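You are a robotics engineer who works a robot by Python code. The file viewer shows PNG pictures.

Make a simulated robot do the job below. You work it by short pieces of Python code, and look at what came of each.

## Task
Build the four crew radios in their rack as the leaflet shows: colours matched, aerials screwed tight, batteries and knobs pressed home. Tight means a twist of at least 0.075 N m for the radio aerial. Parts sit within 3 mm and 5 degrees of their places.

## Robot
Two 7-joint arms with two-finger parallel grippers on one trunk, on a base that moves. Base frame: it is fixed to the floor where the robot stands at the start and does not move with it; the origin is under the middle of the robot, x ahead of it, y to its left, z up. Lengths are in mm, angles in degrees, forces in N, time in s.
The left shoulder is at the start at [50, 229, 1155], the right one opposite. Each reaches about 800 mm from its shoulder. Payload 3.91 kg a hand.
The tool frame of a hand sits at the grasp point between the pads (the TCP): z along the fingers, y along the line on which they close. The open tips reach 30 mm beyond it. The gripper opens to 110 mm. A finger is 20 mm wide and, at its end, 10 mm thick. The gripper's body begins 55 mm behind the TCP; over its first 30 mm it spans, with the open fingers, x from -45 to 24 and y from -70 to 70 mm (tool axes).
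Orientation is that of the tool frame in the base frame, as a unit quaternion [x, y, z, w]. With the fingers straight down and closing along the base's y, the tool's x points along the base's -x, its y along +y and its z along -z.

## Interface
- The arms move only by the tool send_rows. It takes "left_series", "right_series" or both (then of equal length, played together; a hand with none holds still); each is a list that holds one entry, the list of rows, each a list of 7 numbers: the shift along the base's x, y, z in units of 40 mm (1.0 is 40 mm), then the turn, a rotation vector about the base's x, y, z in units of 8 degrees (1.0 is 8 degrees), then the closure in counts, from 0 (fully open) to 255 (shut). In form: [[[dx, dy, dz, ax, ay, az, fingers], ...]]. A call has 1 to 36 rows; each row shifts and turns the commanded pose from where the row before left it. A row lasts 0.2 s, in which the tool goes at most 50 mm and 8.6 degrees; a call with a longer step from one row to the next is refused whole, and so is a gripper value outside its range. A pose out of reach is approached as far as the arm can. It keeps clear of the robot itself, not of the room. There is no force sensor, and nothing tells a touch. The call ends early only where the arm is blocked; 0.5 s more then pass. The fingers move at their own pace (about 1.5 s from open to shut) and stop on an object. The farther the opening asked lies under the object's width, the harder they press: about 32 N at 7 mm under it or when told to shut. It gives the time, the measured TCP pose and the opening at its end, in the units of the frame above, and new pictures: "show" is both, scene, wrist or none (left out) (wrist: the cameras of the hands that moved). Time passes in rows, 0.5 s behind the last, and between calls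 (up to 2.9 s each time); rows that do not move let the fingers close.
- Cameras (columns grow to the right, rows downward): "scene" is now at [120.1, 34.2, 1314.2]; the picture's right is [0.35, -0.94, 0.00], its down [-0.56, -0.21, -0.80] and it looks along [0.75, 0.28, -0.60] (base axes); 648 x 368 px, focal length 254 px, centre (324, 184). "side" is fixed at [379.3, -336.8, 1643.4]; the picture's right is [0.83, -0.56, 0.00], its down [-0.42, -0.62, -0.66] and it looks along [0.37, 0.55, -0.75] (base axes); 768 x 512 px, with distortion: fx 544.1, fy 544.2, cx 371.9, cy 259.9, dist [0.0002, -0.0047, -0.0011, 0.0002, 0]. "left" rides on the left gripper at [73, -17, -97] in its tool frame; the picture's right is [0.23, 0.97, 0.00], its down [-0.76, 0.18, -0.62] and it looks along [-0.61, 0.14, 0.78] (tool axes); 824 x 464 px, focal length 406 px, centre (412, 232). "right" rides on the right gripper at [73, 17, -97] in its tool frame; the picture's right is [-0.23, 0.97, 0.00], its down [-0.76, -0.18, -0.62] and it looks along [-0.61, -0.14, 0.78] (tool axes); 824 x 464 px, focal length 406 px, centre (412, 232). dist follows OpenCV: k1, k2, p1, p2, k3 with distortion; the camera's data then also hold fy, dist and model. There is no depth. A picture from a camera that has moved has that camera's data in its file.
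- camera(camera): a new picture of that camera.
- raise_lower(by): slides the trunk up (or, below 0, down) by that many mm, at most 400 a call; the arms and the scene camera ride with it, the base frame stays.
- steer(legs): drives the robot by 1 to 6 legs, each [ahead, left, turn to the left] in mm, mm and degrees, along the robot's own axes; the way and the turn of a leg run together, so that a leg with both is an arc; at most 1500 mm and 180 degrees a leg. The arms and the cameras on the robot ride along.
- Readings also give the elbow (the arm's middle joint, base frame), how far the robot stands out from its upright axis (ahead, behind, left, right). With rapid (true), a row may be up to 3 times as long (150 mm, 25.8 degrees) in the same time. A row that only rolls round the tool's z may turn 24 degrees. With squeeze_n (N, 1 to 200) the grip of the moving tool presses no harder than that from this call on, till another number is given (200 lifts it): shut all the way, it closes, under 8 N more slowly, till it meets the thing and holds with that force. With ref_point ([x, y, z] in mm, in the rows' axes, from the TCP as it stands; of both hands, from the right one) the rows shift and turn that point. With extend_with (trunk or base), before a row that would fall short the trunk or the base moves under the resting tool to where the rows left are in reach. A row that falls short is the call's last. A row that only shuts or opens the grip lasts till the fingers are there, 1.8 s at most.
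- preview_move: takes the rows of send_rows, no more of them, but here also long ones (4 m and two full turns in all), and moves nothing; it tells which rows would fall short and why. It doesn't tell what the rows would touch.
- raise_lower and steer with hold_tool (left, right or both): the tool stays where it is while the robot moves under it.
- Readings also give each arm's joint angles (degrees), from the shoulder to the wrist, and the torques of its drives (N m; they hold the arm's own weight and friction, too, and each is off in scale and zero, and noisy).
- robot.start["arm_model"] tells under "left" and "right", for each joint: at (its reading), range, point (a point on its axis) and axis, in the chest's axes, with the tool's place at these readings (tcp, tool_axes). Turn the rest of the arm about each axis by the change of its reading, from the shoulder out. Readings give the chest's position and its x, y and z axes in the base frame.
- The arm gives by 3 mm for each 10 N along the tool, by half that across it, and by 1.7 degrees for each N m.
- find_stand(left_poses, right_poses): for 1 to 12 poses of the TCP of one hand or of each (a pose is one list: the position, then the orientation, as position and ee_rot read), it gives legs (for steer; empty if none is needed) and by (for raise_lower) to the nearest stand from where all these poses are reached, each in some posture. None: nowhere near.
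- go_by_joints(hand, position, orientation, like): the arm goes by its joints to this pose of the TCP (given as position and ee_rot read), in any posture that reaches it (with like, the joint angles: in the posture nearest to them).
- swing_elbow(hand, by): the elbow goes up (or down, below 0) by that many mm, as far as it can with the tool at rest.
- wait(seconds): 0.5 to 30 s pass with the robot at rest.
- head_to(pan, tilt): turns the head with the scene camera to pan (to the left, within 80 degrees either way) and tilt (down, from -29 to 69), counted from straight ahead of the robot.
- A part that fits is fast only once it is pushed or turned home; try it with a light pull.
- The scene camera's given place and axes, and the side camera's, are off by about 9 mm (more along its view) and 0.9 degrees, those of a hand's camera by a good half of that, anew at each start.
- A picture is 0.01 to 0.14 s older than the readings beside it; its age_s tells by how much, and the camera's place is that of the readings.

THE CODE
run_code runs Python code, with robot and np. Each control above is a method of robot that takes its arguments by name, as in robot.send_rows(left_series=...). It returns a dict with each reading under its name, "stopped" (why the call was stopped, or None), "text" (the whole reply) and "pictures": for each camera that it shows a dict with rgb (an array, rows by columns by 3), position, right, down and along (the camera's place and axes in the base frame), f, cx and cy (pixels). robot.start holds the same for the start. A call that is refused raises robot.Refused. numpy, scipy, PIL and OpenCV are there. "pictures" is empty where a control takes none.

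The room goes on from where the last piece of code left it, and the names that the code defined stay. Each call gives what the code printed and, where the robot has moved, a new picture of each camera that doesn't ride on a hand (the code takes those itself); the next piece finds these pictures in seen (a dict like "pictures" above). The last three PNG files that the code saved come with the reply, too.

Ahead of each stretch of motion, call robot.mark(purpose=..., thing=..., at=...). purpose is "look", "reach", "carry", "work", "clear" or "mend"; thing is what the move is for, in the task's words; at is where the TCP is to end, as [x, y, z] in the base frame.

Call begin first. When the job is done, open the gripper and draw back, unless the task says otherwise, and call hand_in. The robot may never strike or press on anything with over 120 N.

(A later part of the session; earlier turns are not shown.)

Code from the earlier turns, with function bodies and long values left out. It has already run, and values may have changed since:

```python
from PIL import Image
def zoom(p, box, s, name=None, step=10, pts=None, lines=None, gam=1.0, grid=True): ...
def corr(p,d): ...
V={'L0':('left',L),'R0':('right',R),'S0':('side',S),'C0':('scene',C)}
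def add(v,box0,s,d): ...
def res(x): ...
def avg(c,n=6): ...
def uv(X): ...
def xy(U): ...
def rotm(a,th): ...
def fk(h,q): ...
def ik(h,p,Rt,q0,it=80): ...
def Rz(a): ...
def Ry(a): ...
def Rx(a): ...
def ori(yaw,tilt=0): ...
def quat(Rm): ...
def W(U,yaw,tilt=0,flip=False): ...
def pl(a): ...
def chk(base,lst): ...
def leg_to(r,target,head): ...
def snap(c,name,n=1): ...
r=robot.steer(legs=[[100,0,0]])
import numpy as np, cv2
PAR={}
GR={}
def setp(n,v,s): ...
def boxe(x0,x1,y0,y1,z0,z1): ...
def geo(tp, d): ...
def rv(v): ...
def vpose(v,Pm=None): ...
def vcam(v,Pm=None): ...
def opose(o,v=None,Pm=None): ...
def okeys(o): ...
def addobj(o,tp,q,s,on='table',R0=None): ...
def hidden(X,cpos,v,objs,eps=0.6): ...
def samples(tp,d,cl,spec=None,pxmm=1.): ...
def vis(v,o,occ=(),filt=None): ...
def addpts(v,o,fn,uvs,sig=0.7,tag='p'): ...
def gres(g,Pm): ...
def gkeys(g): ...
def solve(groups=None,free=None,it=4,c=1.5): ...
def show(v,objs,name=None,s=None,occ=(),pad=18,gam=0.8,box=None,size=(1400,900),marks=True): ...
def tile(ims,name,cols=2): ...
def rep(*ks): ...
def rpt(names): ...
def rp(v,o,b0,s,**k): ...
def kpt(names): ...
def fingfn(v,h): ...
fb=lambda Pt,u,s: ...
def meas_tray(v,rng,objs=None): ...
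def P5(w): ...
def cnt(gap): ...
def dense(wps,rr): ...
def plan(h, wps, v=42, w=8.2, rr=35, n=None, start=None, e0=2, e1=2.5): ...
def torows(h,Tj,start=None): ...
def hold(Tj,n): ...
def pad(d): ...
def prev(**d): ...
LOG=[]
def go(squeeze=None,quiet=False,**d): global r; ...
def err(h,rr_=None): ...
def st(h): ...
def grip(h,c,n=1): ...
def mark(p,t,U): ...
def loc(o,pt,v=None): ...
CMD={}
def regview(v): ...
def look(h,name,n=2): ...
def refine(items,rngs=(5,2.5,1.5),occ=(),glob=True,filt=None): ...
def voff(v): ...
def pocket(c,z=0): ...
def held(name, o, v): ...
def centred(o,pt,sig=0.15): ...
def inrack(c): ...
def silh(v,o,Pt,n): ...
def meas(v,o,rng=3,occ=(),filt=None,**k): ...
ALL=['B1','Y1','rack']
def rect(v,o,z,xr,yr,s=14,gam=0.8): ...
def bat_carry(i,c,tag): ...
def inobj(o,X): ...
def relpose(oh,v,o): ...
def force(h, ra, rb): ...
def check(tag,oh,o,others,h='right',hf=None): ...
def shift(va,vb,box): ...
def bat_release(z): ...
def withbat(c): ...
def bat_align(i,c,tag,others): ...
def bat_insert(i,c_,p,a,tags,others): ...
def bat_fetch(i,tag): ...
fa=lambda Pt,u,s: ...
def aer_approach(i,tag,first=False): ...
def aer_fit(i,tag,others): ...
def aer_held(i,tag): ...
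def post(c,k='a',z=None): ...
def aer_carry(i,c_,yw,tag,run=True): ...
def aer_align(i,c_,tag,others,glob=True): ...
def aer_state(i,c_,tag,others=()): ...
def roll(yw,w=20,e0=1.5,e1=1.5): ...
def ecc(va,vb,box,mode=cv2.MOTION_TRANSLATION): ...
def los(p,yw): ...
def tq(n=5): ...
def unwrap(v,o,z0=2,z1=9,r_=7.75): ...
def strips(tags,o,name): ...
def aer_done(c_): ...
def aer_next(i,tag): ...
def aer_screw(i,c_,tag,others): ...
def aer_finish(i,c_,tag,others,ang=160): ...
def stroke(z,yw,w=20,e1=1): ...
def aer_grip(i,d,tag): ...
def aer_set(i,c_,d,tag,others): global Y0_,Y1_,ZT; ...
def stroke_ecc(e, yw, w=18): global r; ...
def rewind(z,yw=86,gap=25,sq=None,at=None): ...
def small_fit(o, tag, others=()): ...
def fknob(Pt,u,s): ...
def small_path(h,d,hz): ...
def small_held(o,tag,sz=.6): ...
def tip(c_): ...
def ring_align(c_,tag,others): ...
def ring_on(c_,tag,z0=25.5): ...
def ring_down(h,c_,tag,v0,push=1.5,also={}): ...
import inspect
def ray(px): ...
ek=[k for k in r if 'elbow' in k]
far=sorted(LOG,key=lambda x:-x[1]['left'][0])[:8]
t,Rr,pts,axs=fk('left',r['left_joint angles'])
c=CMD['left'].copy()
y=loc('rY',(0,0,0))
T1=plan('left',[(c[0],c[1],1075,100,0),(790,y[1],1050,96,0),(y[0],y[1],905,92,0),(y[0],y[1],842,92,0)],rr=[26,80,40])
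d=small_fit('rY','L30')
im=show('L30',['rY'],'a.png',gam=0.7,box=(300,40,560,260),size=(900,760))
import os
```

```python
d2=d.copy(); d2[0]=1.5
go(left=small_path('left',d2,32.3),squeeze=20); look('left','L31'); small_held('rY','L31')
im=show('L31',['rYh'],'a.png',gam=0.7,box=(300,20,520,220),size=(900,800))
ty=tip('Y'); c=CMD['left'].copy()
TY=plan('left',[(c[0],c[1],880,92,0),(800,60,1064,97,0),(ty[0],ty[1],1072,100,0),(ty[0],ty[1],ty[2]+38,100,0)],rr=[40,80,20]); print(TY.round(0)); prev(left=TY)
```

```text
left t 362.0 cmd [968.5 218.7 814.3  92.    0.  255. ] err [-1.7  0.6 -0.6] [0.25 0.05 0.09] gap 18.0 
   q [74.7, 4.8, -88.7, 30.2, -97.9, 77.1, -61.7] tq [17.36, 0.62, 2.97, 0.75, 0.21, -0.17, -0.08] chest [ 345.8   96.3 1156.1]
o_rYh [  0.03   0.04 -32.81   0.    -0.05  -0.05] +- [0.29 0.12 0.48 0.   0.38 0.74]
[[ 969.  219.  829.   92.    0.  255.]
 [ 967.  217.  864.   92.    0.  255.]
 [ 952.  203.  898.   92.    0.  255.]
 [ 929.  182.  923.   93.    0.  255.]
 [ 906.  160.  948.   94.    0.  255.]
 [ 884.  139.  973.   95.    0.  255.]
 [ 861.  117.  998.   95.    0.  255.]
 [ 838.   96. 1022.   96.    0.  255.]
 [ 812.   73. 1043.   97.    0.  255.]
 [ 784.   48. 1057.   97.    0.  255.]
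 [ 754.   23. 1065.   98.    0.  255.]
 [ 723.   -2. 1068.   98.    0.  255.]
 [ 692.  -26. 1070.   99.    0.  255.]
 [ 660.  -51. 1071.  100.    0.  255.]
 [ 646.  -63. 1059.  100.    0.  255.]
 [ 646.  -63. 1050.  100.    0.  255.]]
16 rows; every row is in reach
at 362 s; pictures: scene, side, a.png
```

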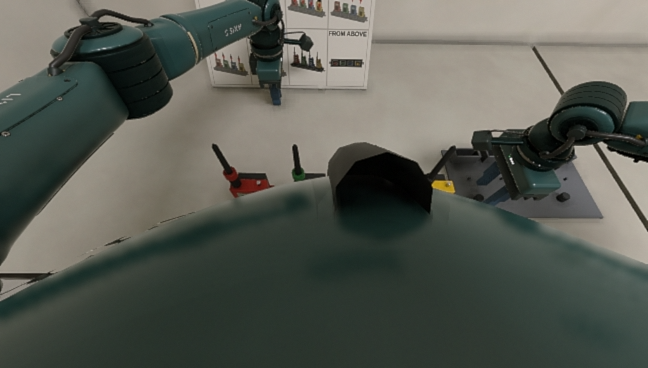

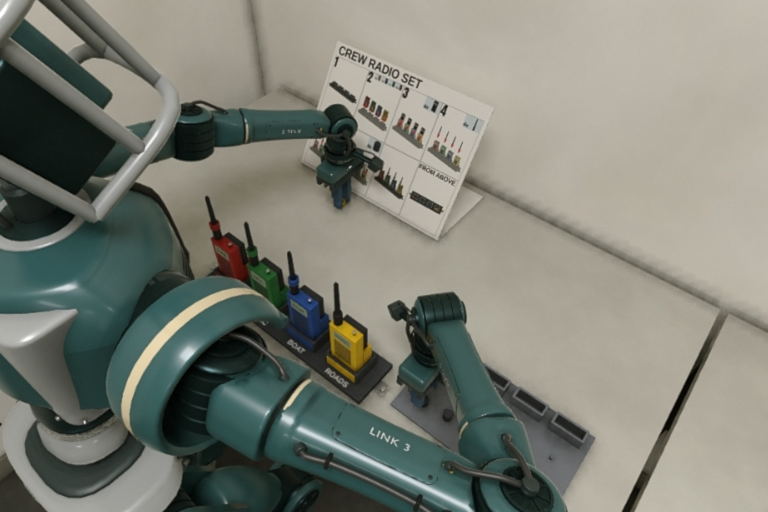

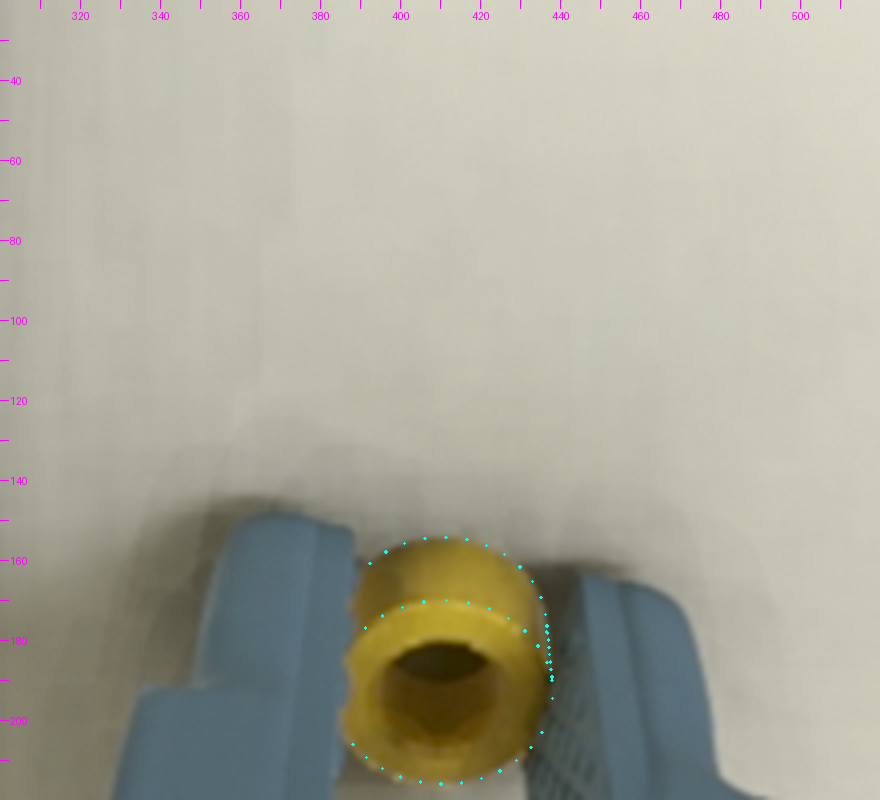

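```python
c=CMD['left'].copy()
TY=plan('left',[(c[0],c[1],880,92,0),(800,60,1064,115,0),(ty[0],ty[1],1072,130,0),(ty[0],ty[1],ty[2]+38,130,0)],rr=[40,80,20])
prev(left=np.r_[TY,plan('left',[(ty[0],ty[1],965,130,0)],start=TY[-1])])
mark('carry','yellow ring',(ty[0],ty[1],ty[2]+38))
go(left=TY); look('left','L32')
if 'rY' in ALL: ALL.remove('rY')
d=ring_align('Y','L32',['B'])
im=show('L32',['rYh','Yc','aerY','Bc','aerB','btY'],'a.png',gam=0.6,occ=ALL)
```

```text
20 rows; every row is in reach
left t 365.7 cmd [ 645.8  -63.1 1049.9  130.     0.   255. ] err [-0.2  1.   1.4] [ 0.25 -0.03 -0.27] gap 18.0 
   q [100.9, -13.3, -83.2, 87.7, -79.6, 94.8, 52.1] tq [10.33, 3.3, 5.7, -1.54, 0.1, -0.16, -0.09] chest [ 346.4   95.6 1154.4]
tip - ring [ 0.39  0.24 -4.72] collar - ring [  0.65  -0.05 -80.22] tool off (array([-0.8 ,  0.49,  0.69]), array([ 0.16, -0.05, -0.24]))
o_rYh [ -0.1   -0.09 -32.74   0.    -0.06   0.66] +- [0.3  0.12 0.45 0.   0.37 0.66]
o_Yc [   0.89 -150.47   14.5    -1.47   -0.14   -0.2 ] +- [0.17 0.23 0.25 0.17 0.1  0.1 ]
o_Bc [  0.52 -50.07  13.59  -0.76   0.14   0.04] +- [0.11 0.2  0.19 0.1  0.1  0.07]
o_aerY [-10.24  18.27 116.52   0.    -0.08   0.01] +- [0.15 0.13 0.63 0.   0.19 0.23]
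o_aerB [-10.32  18.19 116.57   0.    -0.12  -0.09] +- [0.08 0.11 0.32 0.   0.16 0.09]
at 366 s; pictures: scene, side, a.png
```

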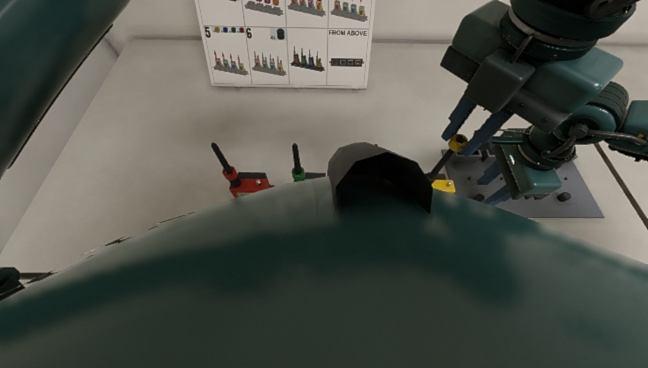

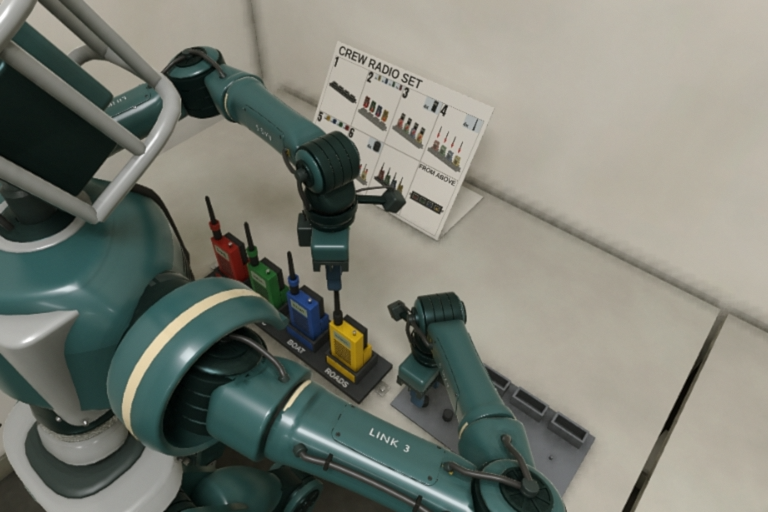

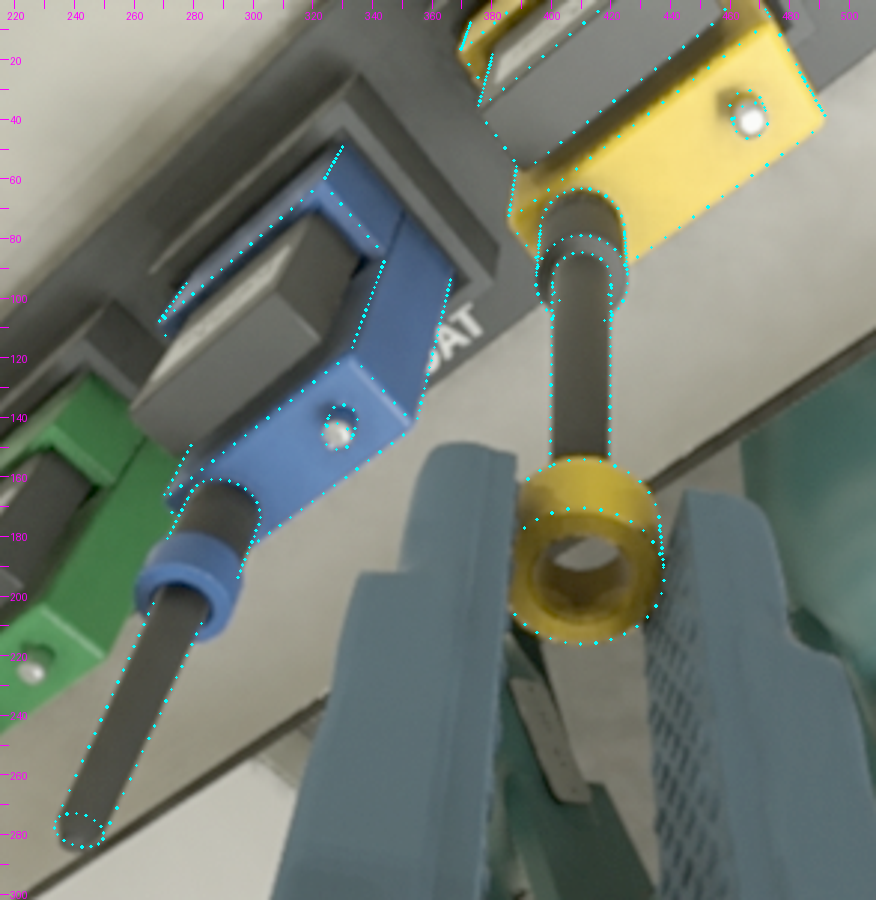

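```python
e,im=ring_down('left','Y','L33','L32'); im.save('a.png'); print(uv(np.array(r['left_elbow'])))
```

```text
left t 368.4 cmd [646.4 -63.1 968.1 130.    0.  255. ] err [-1.   0.9  4. ] [ 0.13 -0.22 -0.13] gap 18.0 
   q [94.0, -13.2, -91.7, 89.9, -86.3, 87.5, 53.1] tq [9.12, 0.48, 3.68, 0.25, 0.31, -0.35, -0.02] chest [ 346.    95.9 1154.6]
ring above collar [ 0.18 -0.39  1.42] tool off [-0.68  0.1   3.61]
[ 696.96  233.89 1176.6 ]
at 368 s; pictures: scene, side, a.png
```

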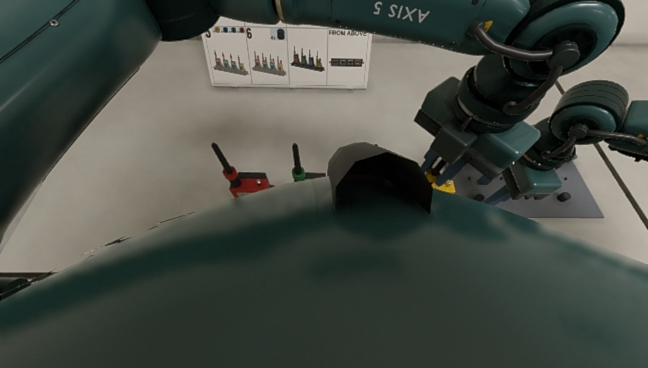

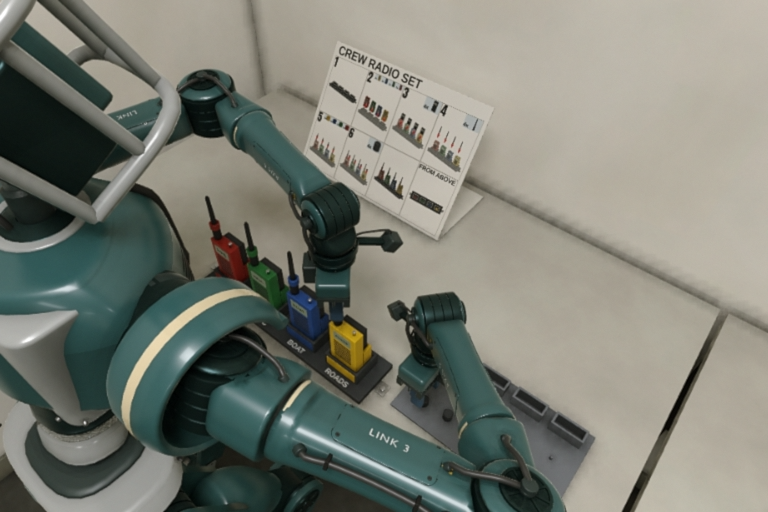

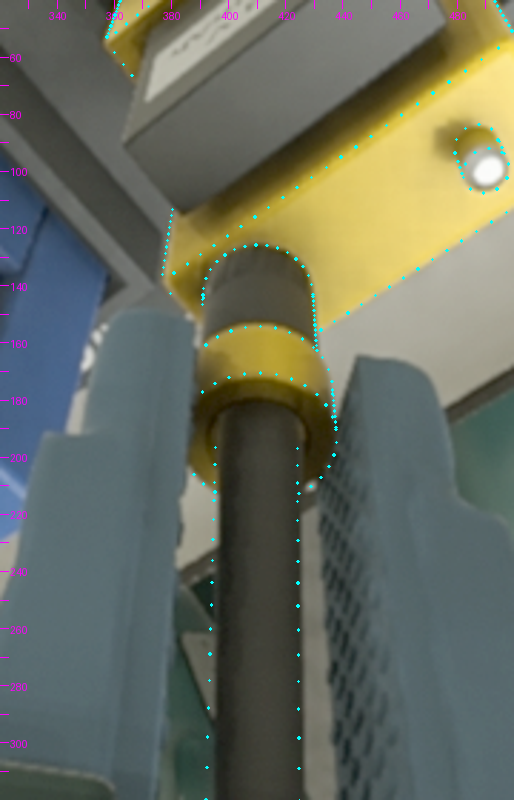

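```python
assert e[2]<3
c=CMD['left'].copy(); mark('clear','yellow ring',(c[0],c[1],1066))
go(left=grip('left',cnt(36))); look('left','L34'); im=ring_on('Y','L34'); im.save('a.png')
look('right','R93'); d=small_fit('k1','R93',['k2']); print(PAR['d_knob'],PAR['d_radio']); st('right')
show('R93',['k1','k2'],'b.png',gam=0.6,box=(300,20,520,220),size=(900,800))
```

```text
left t 369.1 cmd [646.4 -63.1 968.1 130.    0.  171.5] err [-0.4  0.1  0.5] [ 0.19  0.29 -0.13] gap 36.0 
   q [93.6, -13.2, -92.0, 89.7, -86.3, 87.3, 52.8] tq [11.55, 2.13, 5.96, -0.27, 0.23, -0.12, -0.04] chest [ 346.3   95.7 1154.3]
o_aerY [-10.17  18.09 116.41   0.    -0.1   -0.09] +- [0.15 0.12 0.47 0.   0.18 0.23]
o_ringY [-0.08 -0.12 25.18  0.   -0.52 -1.47] +- [0.18 0.15 0.58 0.   0.66 0.72]
k1 - tool [ -0.36  -1.09 -64.62] tool off [0.44 1.1  0.26]
[ 8.42 14.51] [ 57.26  41.31  19.91 115.26  58.5  -10.12  18.08   2.86   7.66 -10.13 -17.83   2.91   8.64]
right t 369.1 cmd [ 678.1 -225.4  848.   -90.     0.   176.2] err [1.  1.9 0.4] [-0.14  0.18 -0.04] gap 34.7 
   q [67.1, 76.9, -89.2, 124.5, -106.8, 75.6, -40.4] tq [5.33, 5.67, 3.18, 2.31, -0.1, -0.18, -0.02] chest [ 346.3   95.7 1154.3]
at 369 s; pictures: scene, side, a.png, b.png
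```

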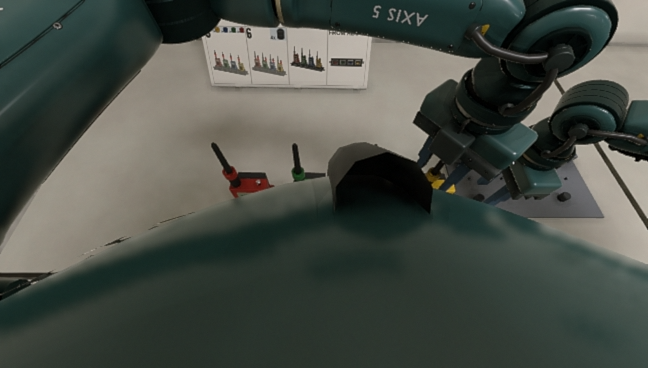

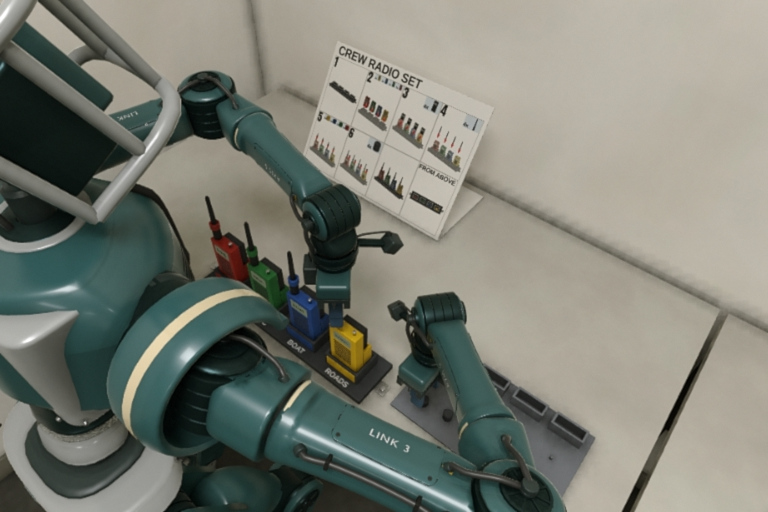

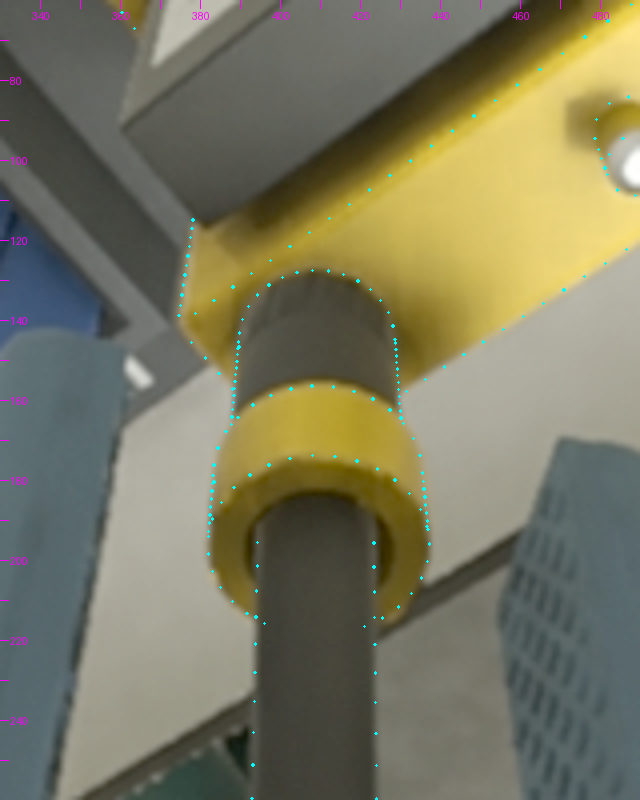

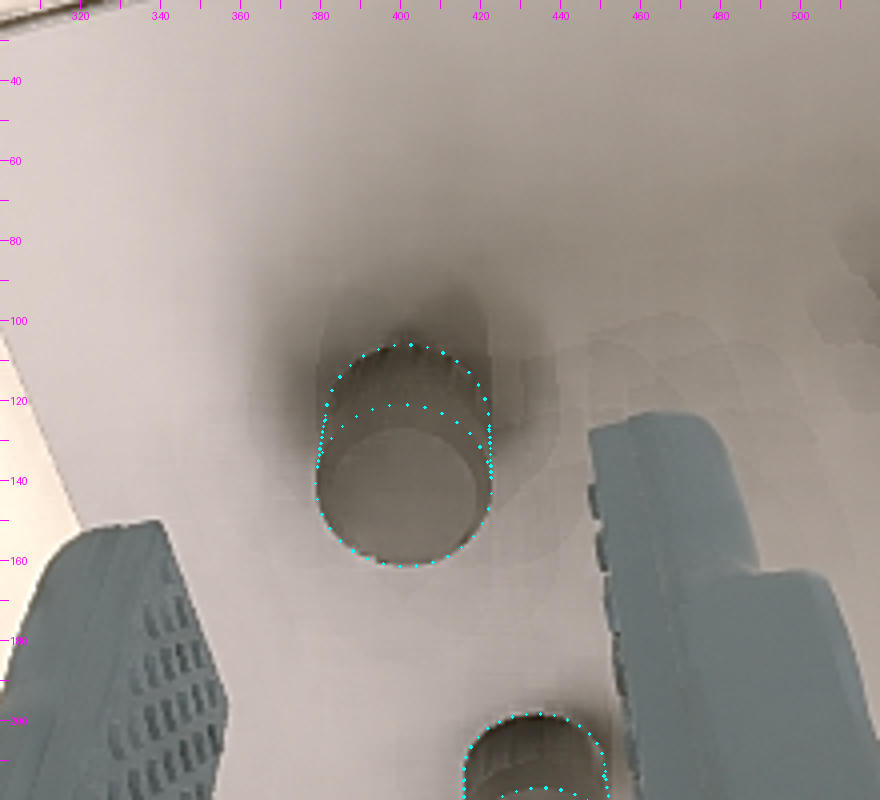

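```python
c=CMD['left'].copy()
TL=plan('left',[(c[0],c[1],1078,130,0),(735,150,1078,112,0),(715,400,1040,96,0),(700,480,1000,90,0)],rr=[26,80,60]); print(TL.round(0)[:5]); prev(left=TL)
d2=d.copy(); d2[:2]=[0,-0.6]
TR=small_path('right',d2,34)
# the closing goes with moving rows of the left hand
mark('reach','knob',TR[-1])
go(left=TL,right=TR,squeeze=200); look('right','R94'); small_held('k1','R94')
show('R94',['k1h'],'a.png',gam=0.6,box=(300,40,520,240),size=(900,800))
```

```text
[[ 646.  -63.  984.  130.    0.  172.]
 [ 646.  -63. 1020.  130.    0.  172.]
 [ 647.  -62. 1062.  130.    0.  172.]
 [ 660.  -31. 1078.  127.    0.  172.]
 [ 676.    8. 1078.  124.    0.  172.]]
18 rows; every row is in reach
left t 373.1 cmd [ 700.   480.  1000.    90.     0.   171.5] err [-1.6  1.3  1. ] [-0.28 -0.21 -0.2 ] gap 36.0 
   q [85.1, 86.1, -78.1, 119.9, -86.7, 95.9, -55.9] tq [5.67, 1.87, 5.39, -0.16, 0.11, -0.15, -0.01] chest [ 347.2   96.2 1158.7]
right t 373.1 cmd [ 678.1 -226.   817.4  -90.     0.   255. ] err [0.3 0.9 0. ] [-0.14  0.18 -0.04] gap 16.0 
   q [63.2, 74.8, -91.2, 121.3, -110.8, 71.1, -40.1] tq [5.32, 4.92, 3.11, 2.98, -0.1, -0.18, 0.0] chest [ 347.2   96.2 1158.7]
o_k1h [  0.38  -0.16 -33.47   0.    -0.04   0.04] +- [0.29 0.13 0.46 0.   0.37 0.83]
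at 373 s; pictures: scene, side, a.png
```

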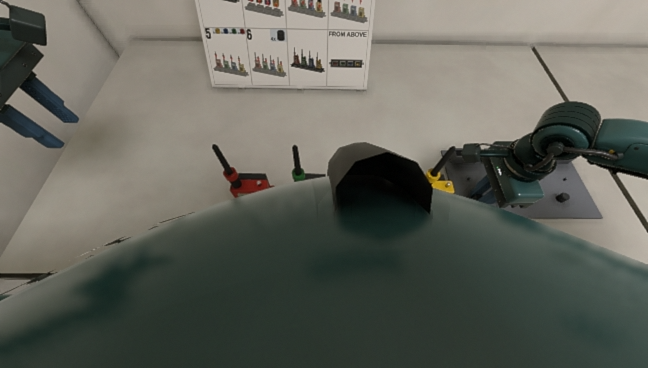

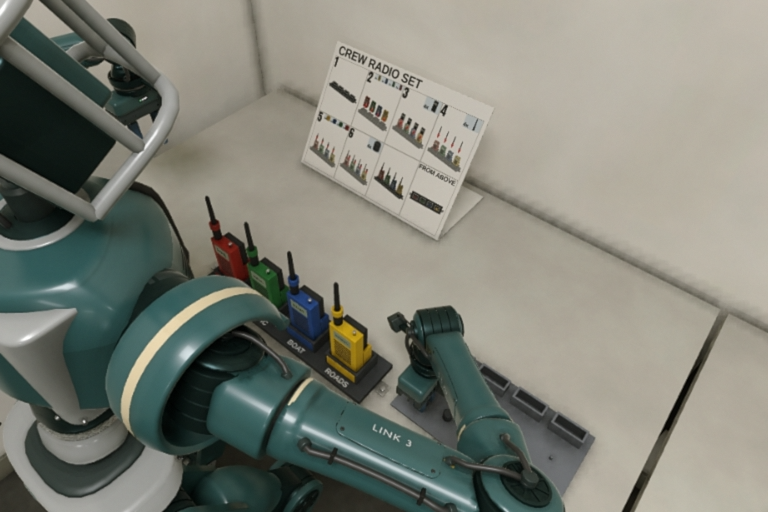

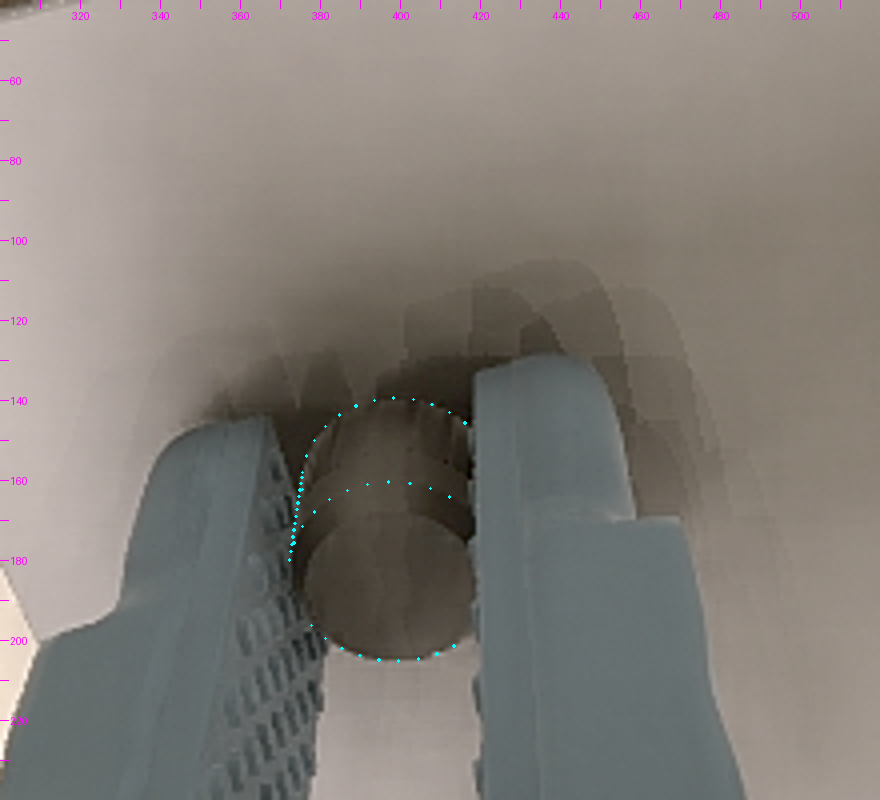

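```python
def post(c_,z=8.64): return loc(c_+'c',(-10.13,-17.83,115.26+z))
print(PAR['d_bat'],PAR['d_aer'],PAR['d_ring'])
for c_ in 'RGBY': print(c_,post(c_),'top',post(c_,0)[2],'bat top',loc('bt'+c_,(0,0,PAR['d_bat'][2])),'tip',tip(c_))
c=CMD['right'].copy()
for c_ in 'YBGR':
    p=post(c_)
    T=plan('right',[(c[0],c[1],900,-90,0),(760,-160,975,-95,0),(760,p[1],975,-95,0),(p[0],p[1],975,-95,0),(p[0],p[1],935,-95,0)]); prev(right=T)
print(uv(np.array(r['right_elbow'])))
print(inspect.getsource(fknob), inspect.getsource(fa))
```

```text
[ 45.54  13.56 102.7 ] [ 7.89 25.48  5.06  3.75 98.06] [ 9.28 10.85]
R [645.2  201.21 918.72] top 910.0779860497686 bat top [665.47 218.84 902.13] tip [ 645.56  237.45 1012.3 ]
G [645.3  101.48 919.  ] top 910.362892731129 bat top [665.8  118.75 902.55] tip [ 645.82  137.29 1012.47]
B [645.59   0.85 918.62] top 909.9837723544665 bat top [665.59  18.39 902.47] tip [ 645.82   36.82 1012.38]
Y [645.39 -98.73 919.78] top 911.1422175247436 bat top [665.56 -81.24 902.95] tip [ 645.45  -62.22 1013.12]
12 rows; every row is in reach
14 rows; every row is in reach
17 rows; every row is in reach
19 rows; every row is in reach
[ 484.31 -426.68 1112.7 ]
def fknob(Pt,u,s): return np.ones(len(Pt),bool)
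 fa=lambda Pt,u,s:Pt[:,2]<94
at 373 s; pictures: scene, side
```

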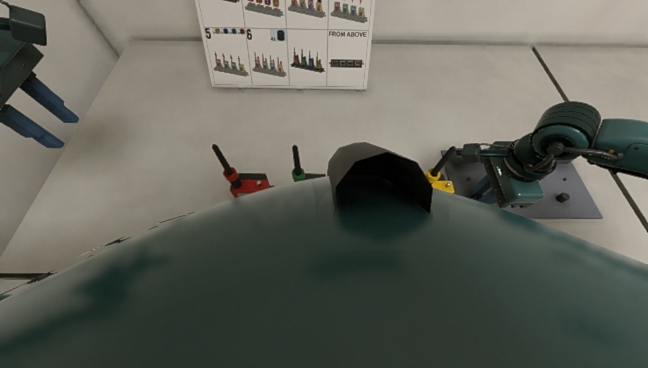

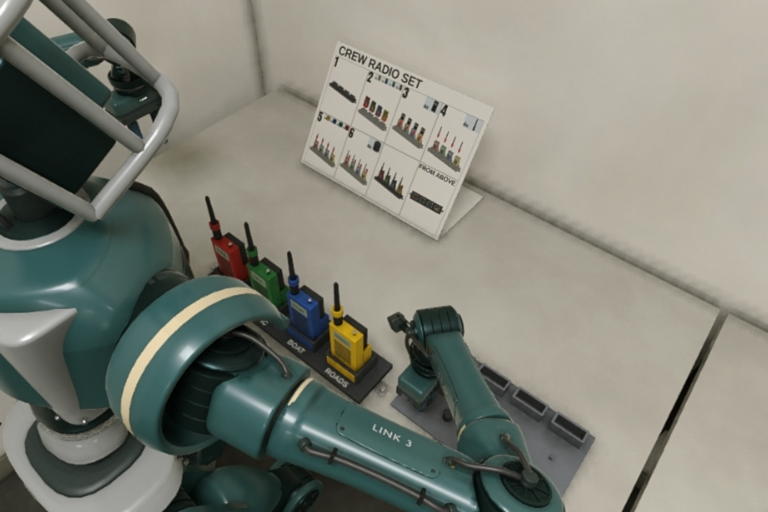

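```python
NM={'G':'green','R':'red','B':'blue','Y':'yellow'}
def knob_align(k,c_,tag,others):
    oh=k+'h'; occ=ALL+[oh]; rad=[c_+'c']+[q+'c' for q in others]
    its=[(tag,q) for q in ['rack']+rad+['bt'+q[0] for q in rad]+['aer'+q[0] for q in rad]+['ring'+q[0] for q in rad]]
    for rng in(5,3):
        for v,q in its: meas(v,q,rng,occ=occ,filt=fa if q[:3]=='aer' else None)
        solve(its,free={'dv_'+tag}|{'o_'+q for q in rad},it=3,c=3)
    for rng in(2,1.5):
        for v,q in its: meas(v,q,rng,occ=occ,filt=fa if q[:3]=='aer' else None)
        meas(tag,oh,rng,occ=occ); solve(it=2)
    d=post(c_)-loc(oh,(0,0,0),tag); print('post - knob',d,'rel',relpose(oh,tag,c_+'c'),'tool off',voff(tag)); rep('o_'+oh,*['o_'+q for q in rad]); return d
print(ALL)
p=post('Y'); c=CMD['right'].copy()
T=plan('right',[(c[0]-4,c[1]+8,985,-92,0),(p[0],p[1]-8,980,-95,0),(p[0],p[1],p[2]+33.5+5,-95,0)],rr=[80,25],e1=3); print(T.round(0))
mark('carry','knob',(p[0],p[1],945))
go(right=T); look('right','R95'); d=knob_align('k1','Y','R95',['B'])
show('R95',['k1h','Yc','aerY','ringY','btY'],'a.png',gam=0.6,occ=ALL,box=(280,0,560,260),size=(1000,930))
Image.fromarray(V['R95'][1]['rgb'].astype(np.uint8)).save('b.png')
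```

```text
['rack', 'Rc', 'btR', 'aerR', 'Gc', 'btG', 'aerG', 'Bc', 'btB', 'aerB', 'Yc', 'btY', 'aerY', 'ringG', 'ringB', 'ringR', 'ringY']
[[ 678. -225.  833.  -90.    0.  255.]
 [ 677. -224.  868.  -91.    0.  255.]
 [ 676. -222.  908.  -91.    0.  255.]
 [ 673. -214.  948.  -92.    0.  255.]
 [ 667. -189.  978.  -93.    0.  255.]
 [ 657. -151.  982.  -94.    0.  255.]
 [ 648. -117.  979.  -95.    0.  255.]
 [ 645. -102.  966.  -95.    0.  255.]
 [ 645.  -99.  958.  -95.    0.  255.]]
right t 375.4 cmd [645.4 -98.7 958.3 -95.    0.  255. ] err [-0.8  0.2 -1.1] [0.   0.   0.31] gap 16.0 
   q [78.1, 58.8, -79.8, 139.0, -94.2, 94.5, -6.1] tq [5.8, 1.75, 2.76, 1.27, -0.21, -0.23, 0.02] chest [ 347.1   96.1 1158.7]
post - knob [ 0.6   0.59 -4.58] rel (array([-10.71, -18.45, 128.48]), array([ -0.01,   0.17, -93.51])) tool off (array([-0.57, -0.16, -0.54]), array([ 0.07, -0.05,  0.19]))
o_k1h [  0.47  -0.16 -33.53   0.    -0.01  -0.22] +- [0.27 0.12 0.45 0.   0.35 0.73]
o_Yc [   0.84 -150.41   14.5    -1.23   -0.2    -0.13] +- [0.12 0.14 0.19 0.1  0.07 0.08]
o_Bc [  0.52 -50.05  13.58  -0.78   0.14   0.04] +- [0.11 0.19 0.19 0.1  0.1  0.07]
at 375 s; pictures: scene, side, a.png, b.png
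```

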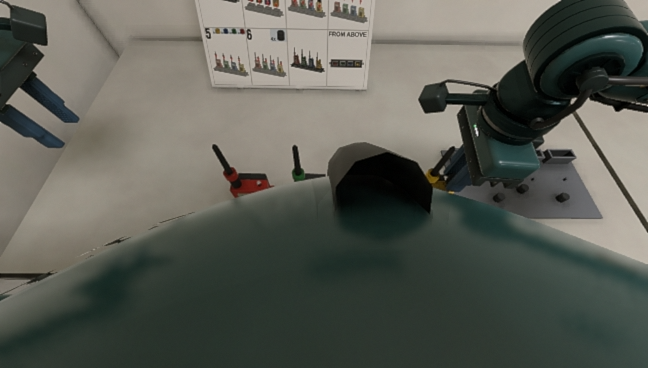

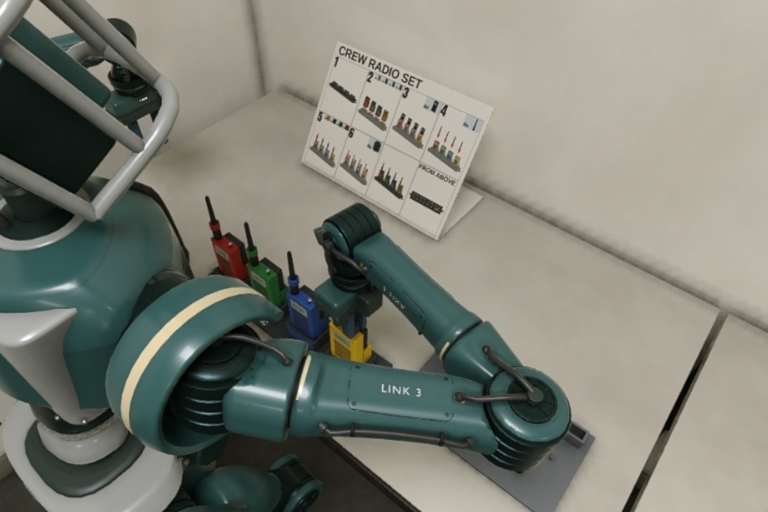

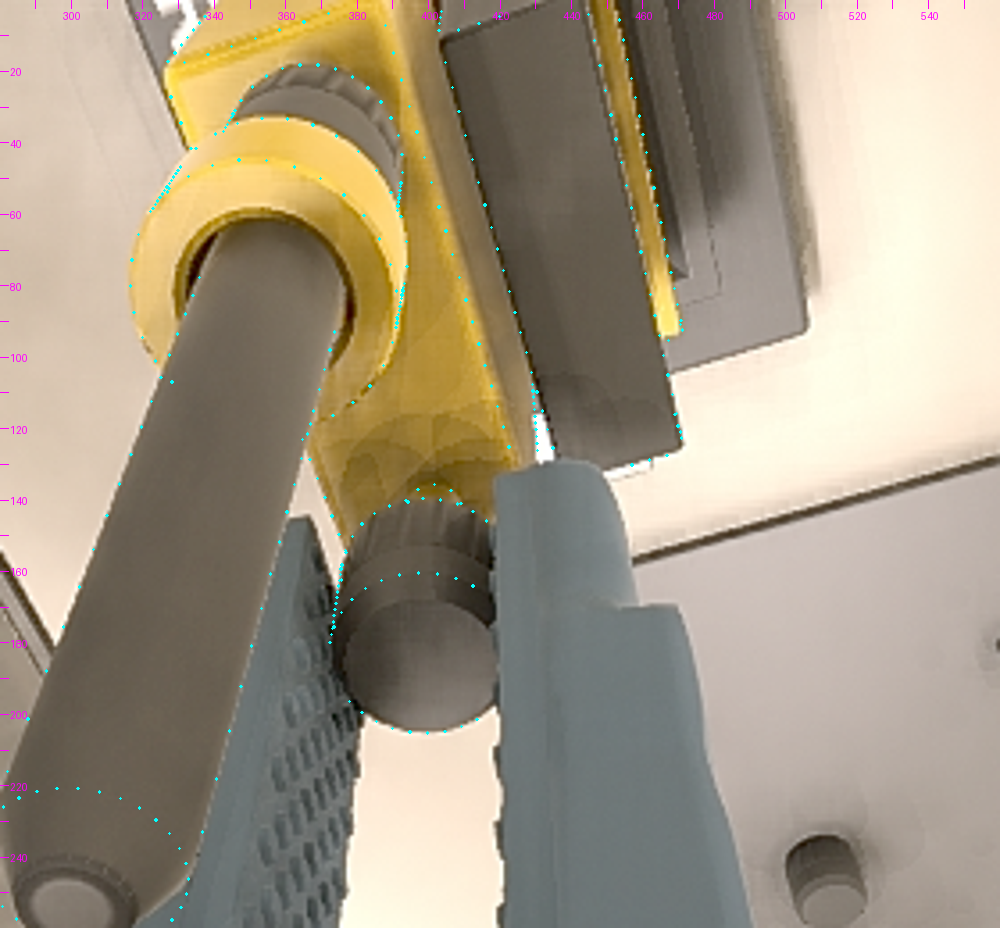

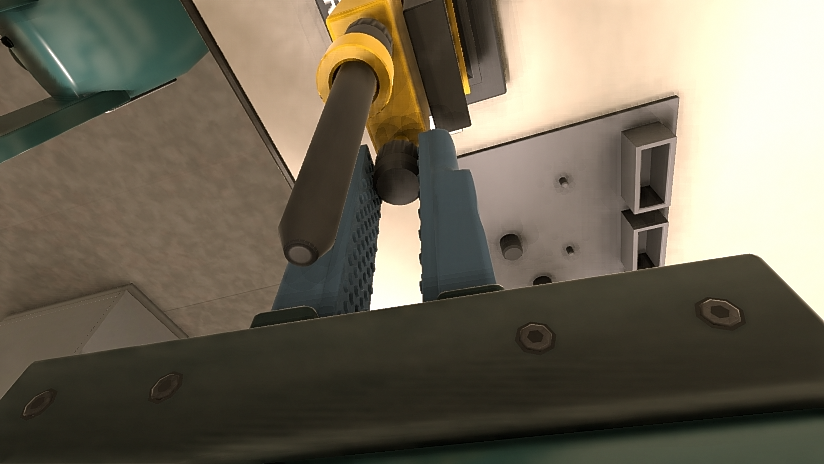

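```python
def knob_state(k,c_,tag,r0=None):
    oh=k+'h'; occ=ALL+[oh]; look('right',tag)
    its=[(tag,q) for q in['rack',c_+'c','bt'+c_,'aer'+c_,'ring'+c_]]
    for rng in(6,3,2,1.5):
        for v,q in its: meas(v,q,rng,occ=occ,filt=fa if q[:3]=='aer' else None)
        solve(its,free={'dv_'+tag},it=3,c=3)
    for q in its: GR.pop(q,None)
    e=relpose(oh,tag,c_+'c')[0]-np.array([-10.13,-17.83,115.26]); print(tag,'knob (if not slipped) over radio top',e.round(2),'tool off',voff(tag)[0].round(2), 'F',None if r0 is None else force('right',r0,r).round(1))
    return e
def kshow(k,c_,tag): return show(tag,[k+'h',c_+'c','aer'+c_,'ring'+c_,'bt'+c_],gam=0.6,occ=ALL,box=(320,40,480,230),size=(680,800))
c=CMD['right'].copy(); r0=r
mark('work','knob',(c[0]+d[0],c[1]+d[1],c[2]+d[2]-8))
T=plan('right',[(c[0]+d[0],c[1]+d[1],c[2]-2,c[3],0),(c[0]+d[0],c[1]+d[1],c[2]+d[2]-8.5,c[3],0)],v=3,rr=1,e0=1,e1=1.5); print(len(T))
go(right=T); e=knob_state('k1','Y','R96',r0); kshow('k1','Y','R96').save('a.png')
```

```text
6
right t 376.6 cmd [646.  -98.1 945.2 -95.    0.  255. ] err [0.9 0.6 0.2] [0.   0.   0.31] gap 16.0 
   q [76.6, 58.3, -80.9, 138.4, -96.5, 93.7, -6.2] tq [5.99, 1.51, 2.58, 1.5, -0.35, -0.45, -0.04] chest [ 347.4   96.1 1158.6]
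R96 knob (if not slipped) over radio top [ 0.31 -0.39  0.22] tool off [-0.2  -0.76 -0.46] F [ 0.1 -0.8 -0. ]
at 377 s; pictures: scene, side, a.png
```

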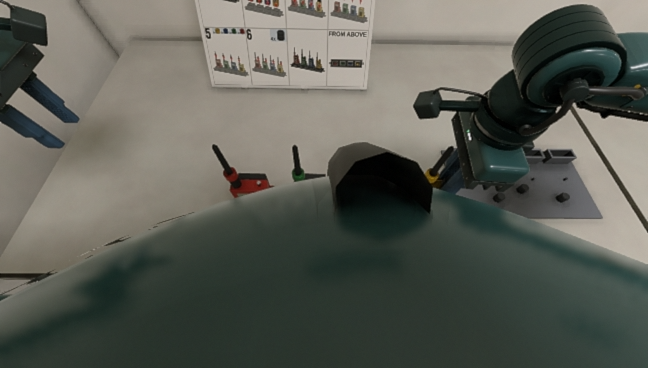

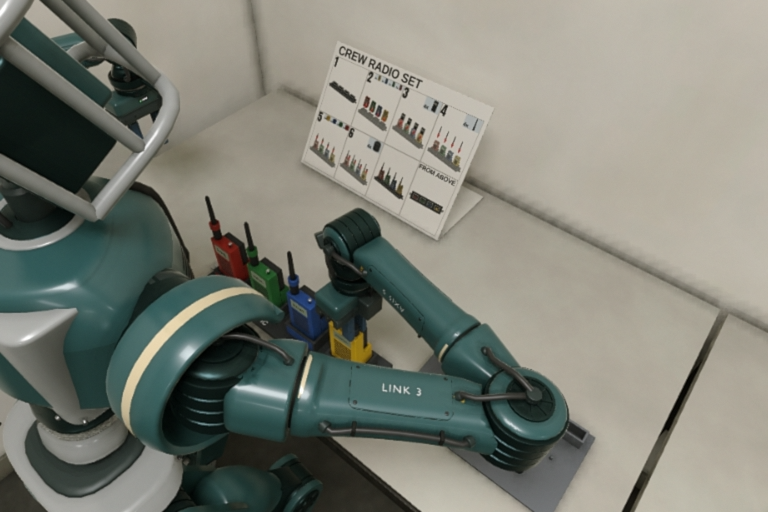

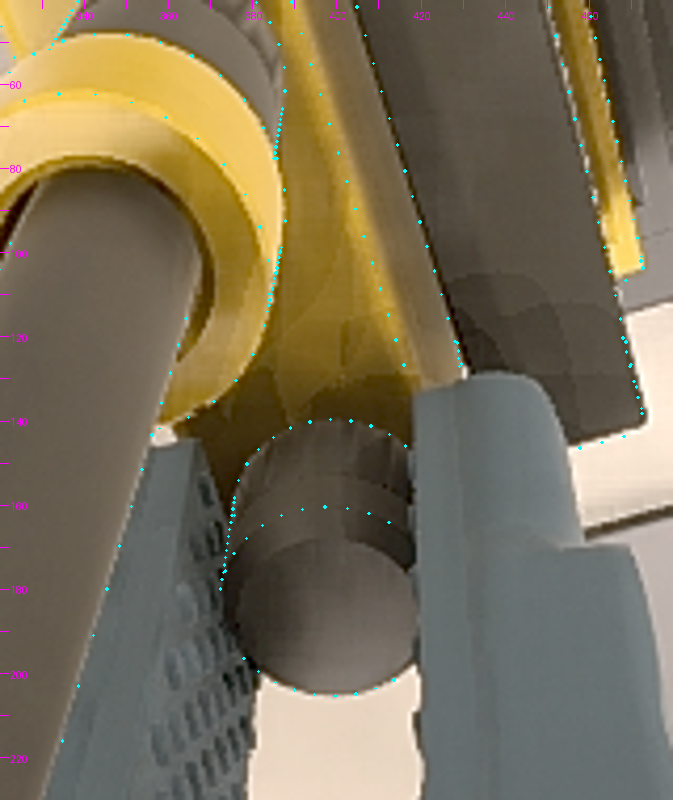

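```python
c=CMD['right'].copy(); r1=r
T=plan('right',[(c[0],c[1],c[2]-7,c[3],0)],v=2.5,e0=1,e1=1)
go(right=T); e=knob_state('k1','Y','R97',r1); kshow('k1','Y','R97').save('a.png')
print('knob vs hand',ecc('R96','R97',(378,150,415,210)))
print('radio vs hand',ecc('R96','R97',(310,20,470,115)))
```

```text
right t 377.6 cmd [646.  -98.1 938.2 -95.    0.  255. ] err [-0.8  0.3  5.8] [-0.22 -0.29  0.31] gap 16.0 
   q [79.2, 58.6, -83.0, 138.5, -95.6, 92.8, -6.0] tq [3.25, 0.58, 0.42, 0.81, -0.62, -1.14, -0.04] chest [ 344.9   96.2 1152.2]
R97 knob (if not slipped) over radio top [ 0.07 -0.58 -1.39] tool off [-0.61 -0.72  4.93] F [-2.3 -3.7 12.6]
knob vs hand (array([-0.01,  0.08]), 0.999)
radio vs hand (array([0.67, 1.78]), 0.985)
at 378 s; pictures: scene, side, a.png
```

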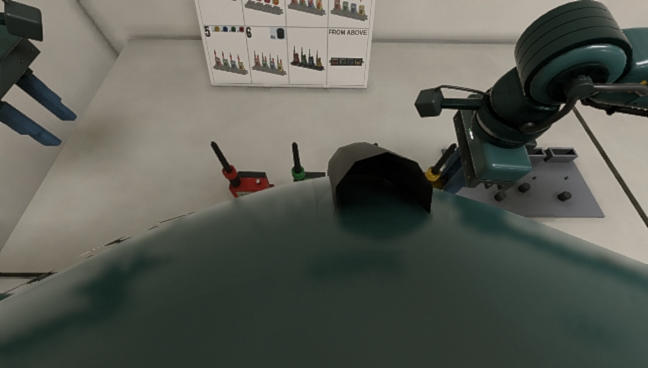

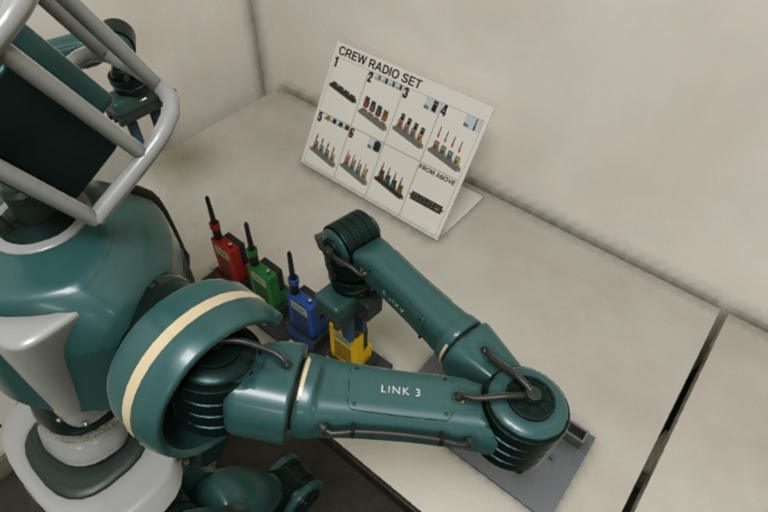

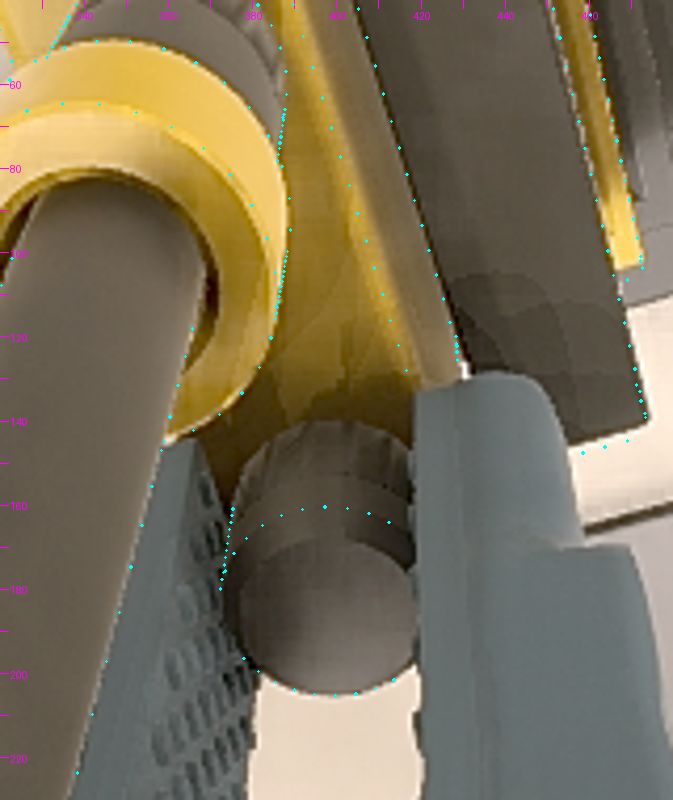

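```python
c=CMD['right'].copy()
T=plan('right',[(c[0],c[1],c[2]-4.5,c[3],0)],v=2.5,e0=1,e1=1)
go(right=T); e=knob_state('k1','Y','R98',r1); kshow('k1','Y','R98').save('a.png')
print('knob vs hand',ecc('R97','R98',(378,150,415,210)))
print('radio vs hand',ecc('R97','R98',(310,20,470,115)))
```

```text
right t 378.4 cmd [646.  -98.1 933.7 -95.    0.  255. ] err [-0.4  0.6  8.8] [-0.12 -0.64  0.15] gap 16.2 
   q [78.9, 58.6, -83.2, 138.7, -96.3, 92.6, -5.9] tq [2.4, 0.72, -0.73, 1.14, 0.25, -1.05, -0.08] chest [ 344.7   96.4 1152.1]
R98 knob (if not slipped) over radio top [ 0.13 -0.17 -3.44] tool off [-0.7  -0.33  7.38] F [ 0.3 -3.  14.6]
knob vs hand (array([-0.97,  4.07]), 0.989)
radio vs hand (array([0.12, 3.92]), 0.992)
at 378 s; pictures: scene, side, a.png
```

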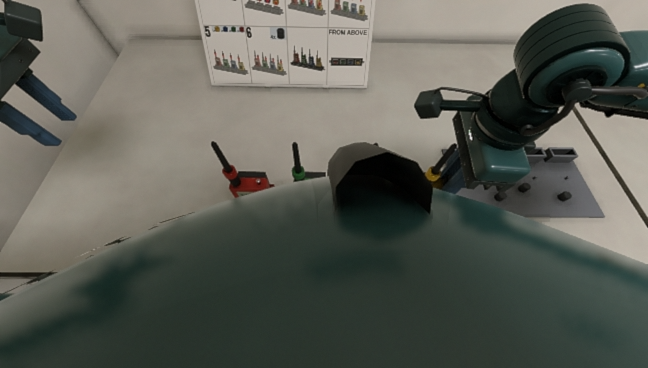

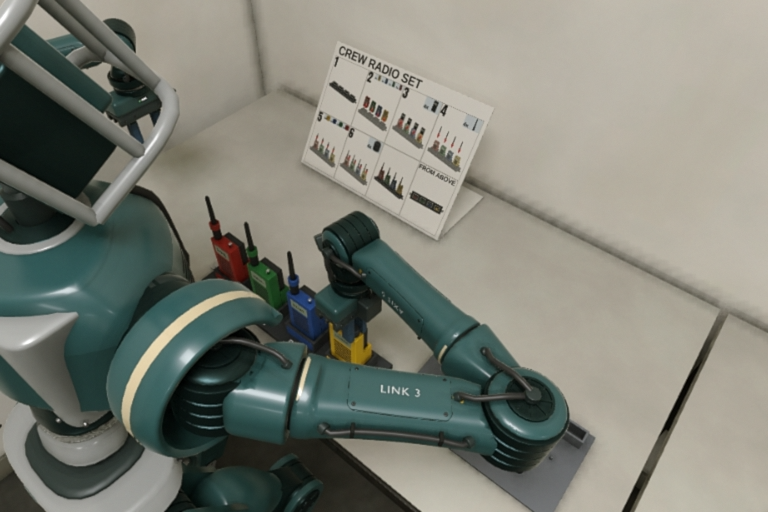

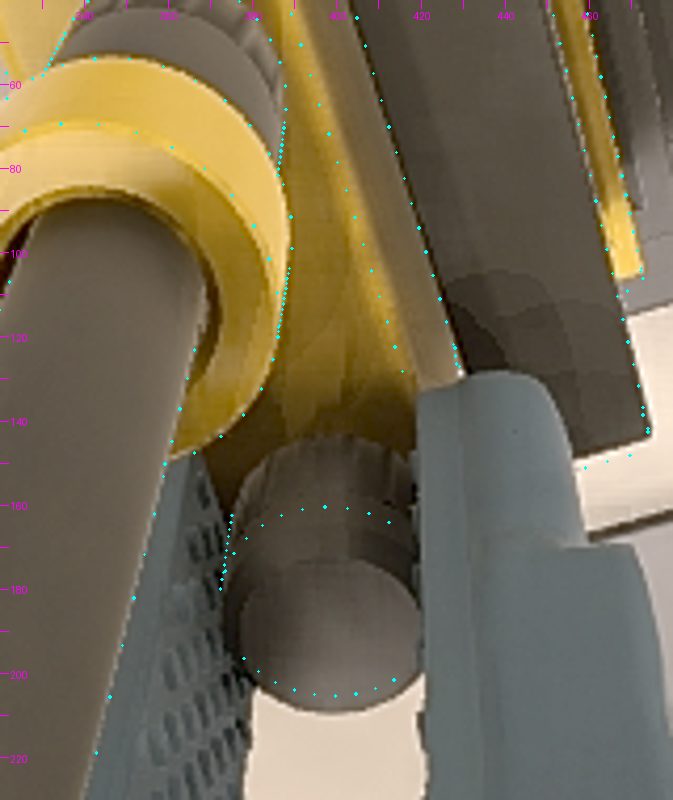

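```python
c=CMD['right'].copy()
T=plan('right',[(c[0],c[1],947.0,c[3],0)],v=5,e0=1,e1=1.5)
go(right=T); look('right','R99'); print(force('right',r1,r))
print('knob vs hand',ecc('R98','R99',(378,150,415,210)))
print('radio vs hand',ecc('R98','R99',(310,20,470,115)))
print('table vs hand',ecc('R98','R99',(500,90,690,260)))
tile([zoom(t,(300,0,540,230),gam=0.6) for t in('R98','R99')],'a.png') if 0 else None
a=np.concatenate([V[t][1]['rgb'][0:280,280:560] for t in('R98','R99')],1); Image.fromarray((255*(a/255.)**.6).astype(np.uint8)).resize((1400,700),Image.LANCZOS).save('a.png')
```

```text
right t 379.7 cmd [646.  -98.1 947.  -95.    0.  255. ] err [ 1.5  1.5 -2.9] [-0.19 -0.13  0.31] gap 16.2 
   q [79.3, 58.5, -82.7, 138.5, -95.2, 93.0, -6.0] tq [6.82, 1.95, 3.41, 1.64, -0.07, -0.21, -0.05] chest [ 347.6   96.4 1152.2]
[ 0.88  1.52 -4.35]
knob vs hand (array([ 0.39, -0.11]), 0.991)
radio vs hand (array([-0.21, -0.85]), 0.991)
table vs hand (array([-0.25, -0.69]), 0.998)
at 380 s; pictures: scene, side, a.png
```

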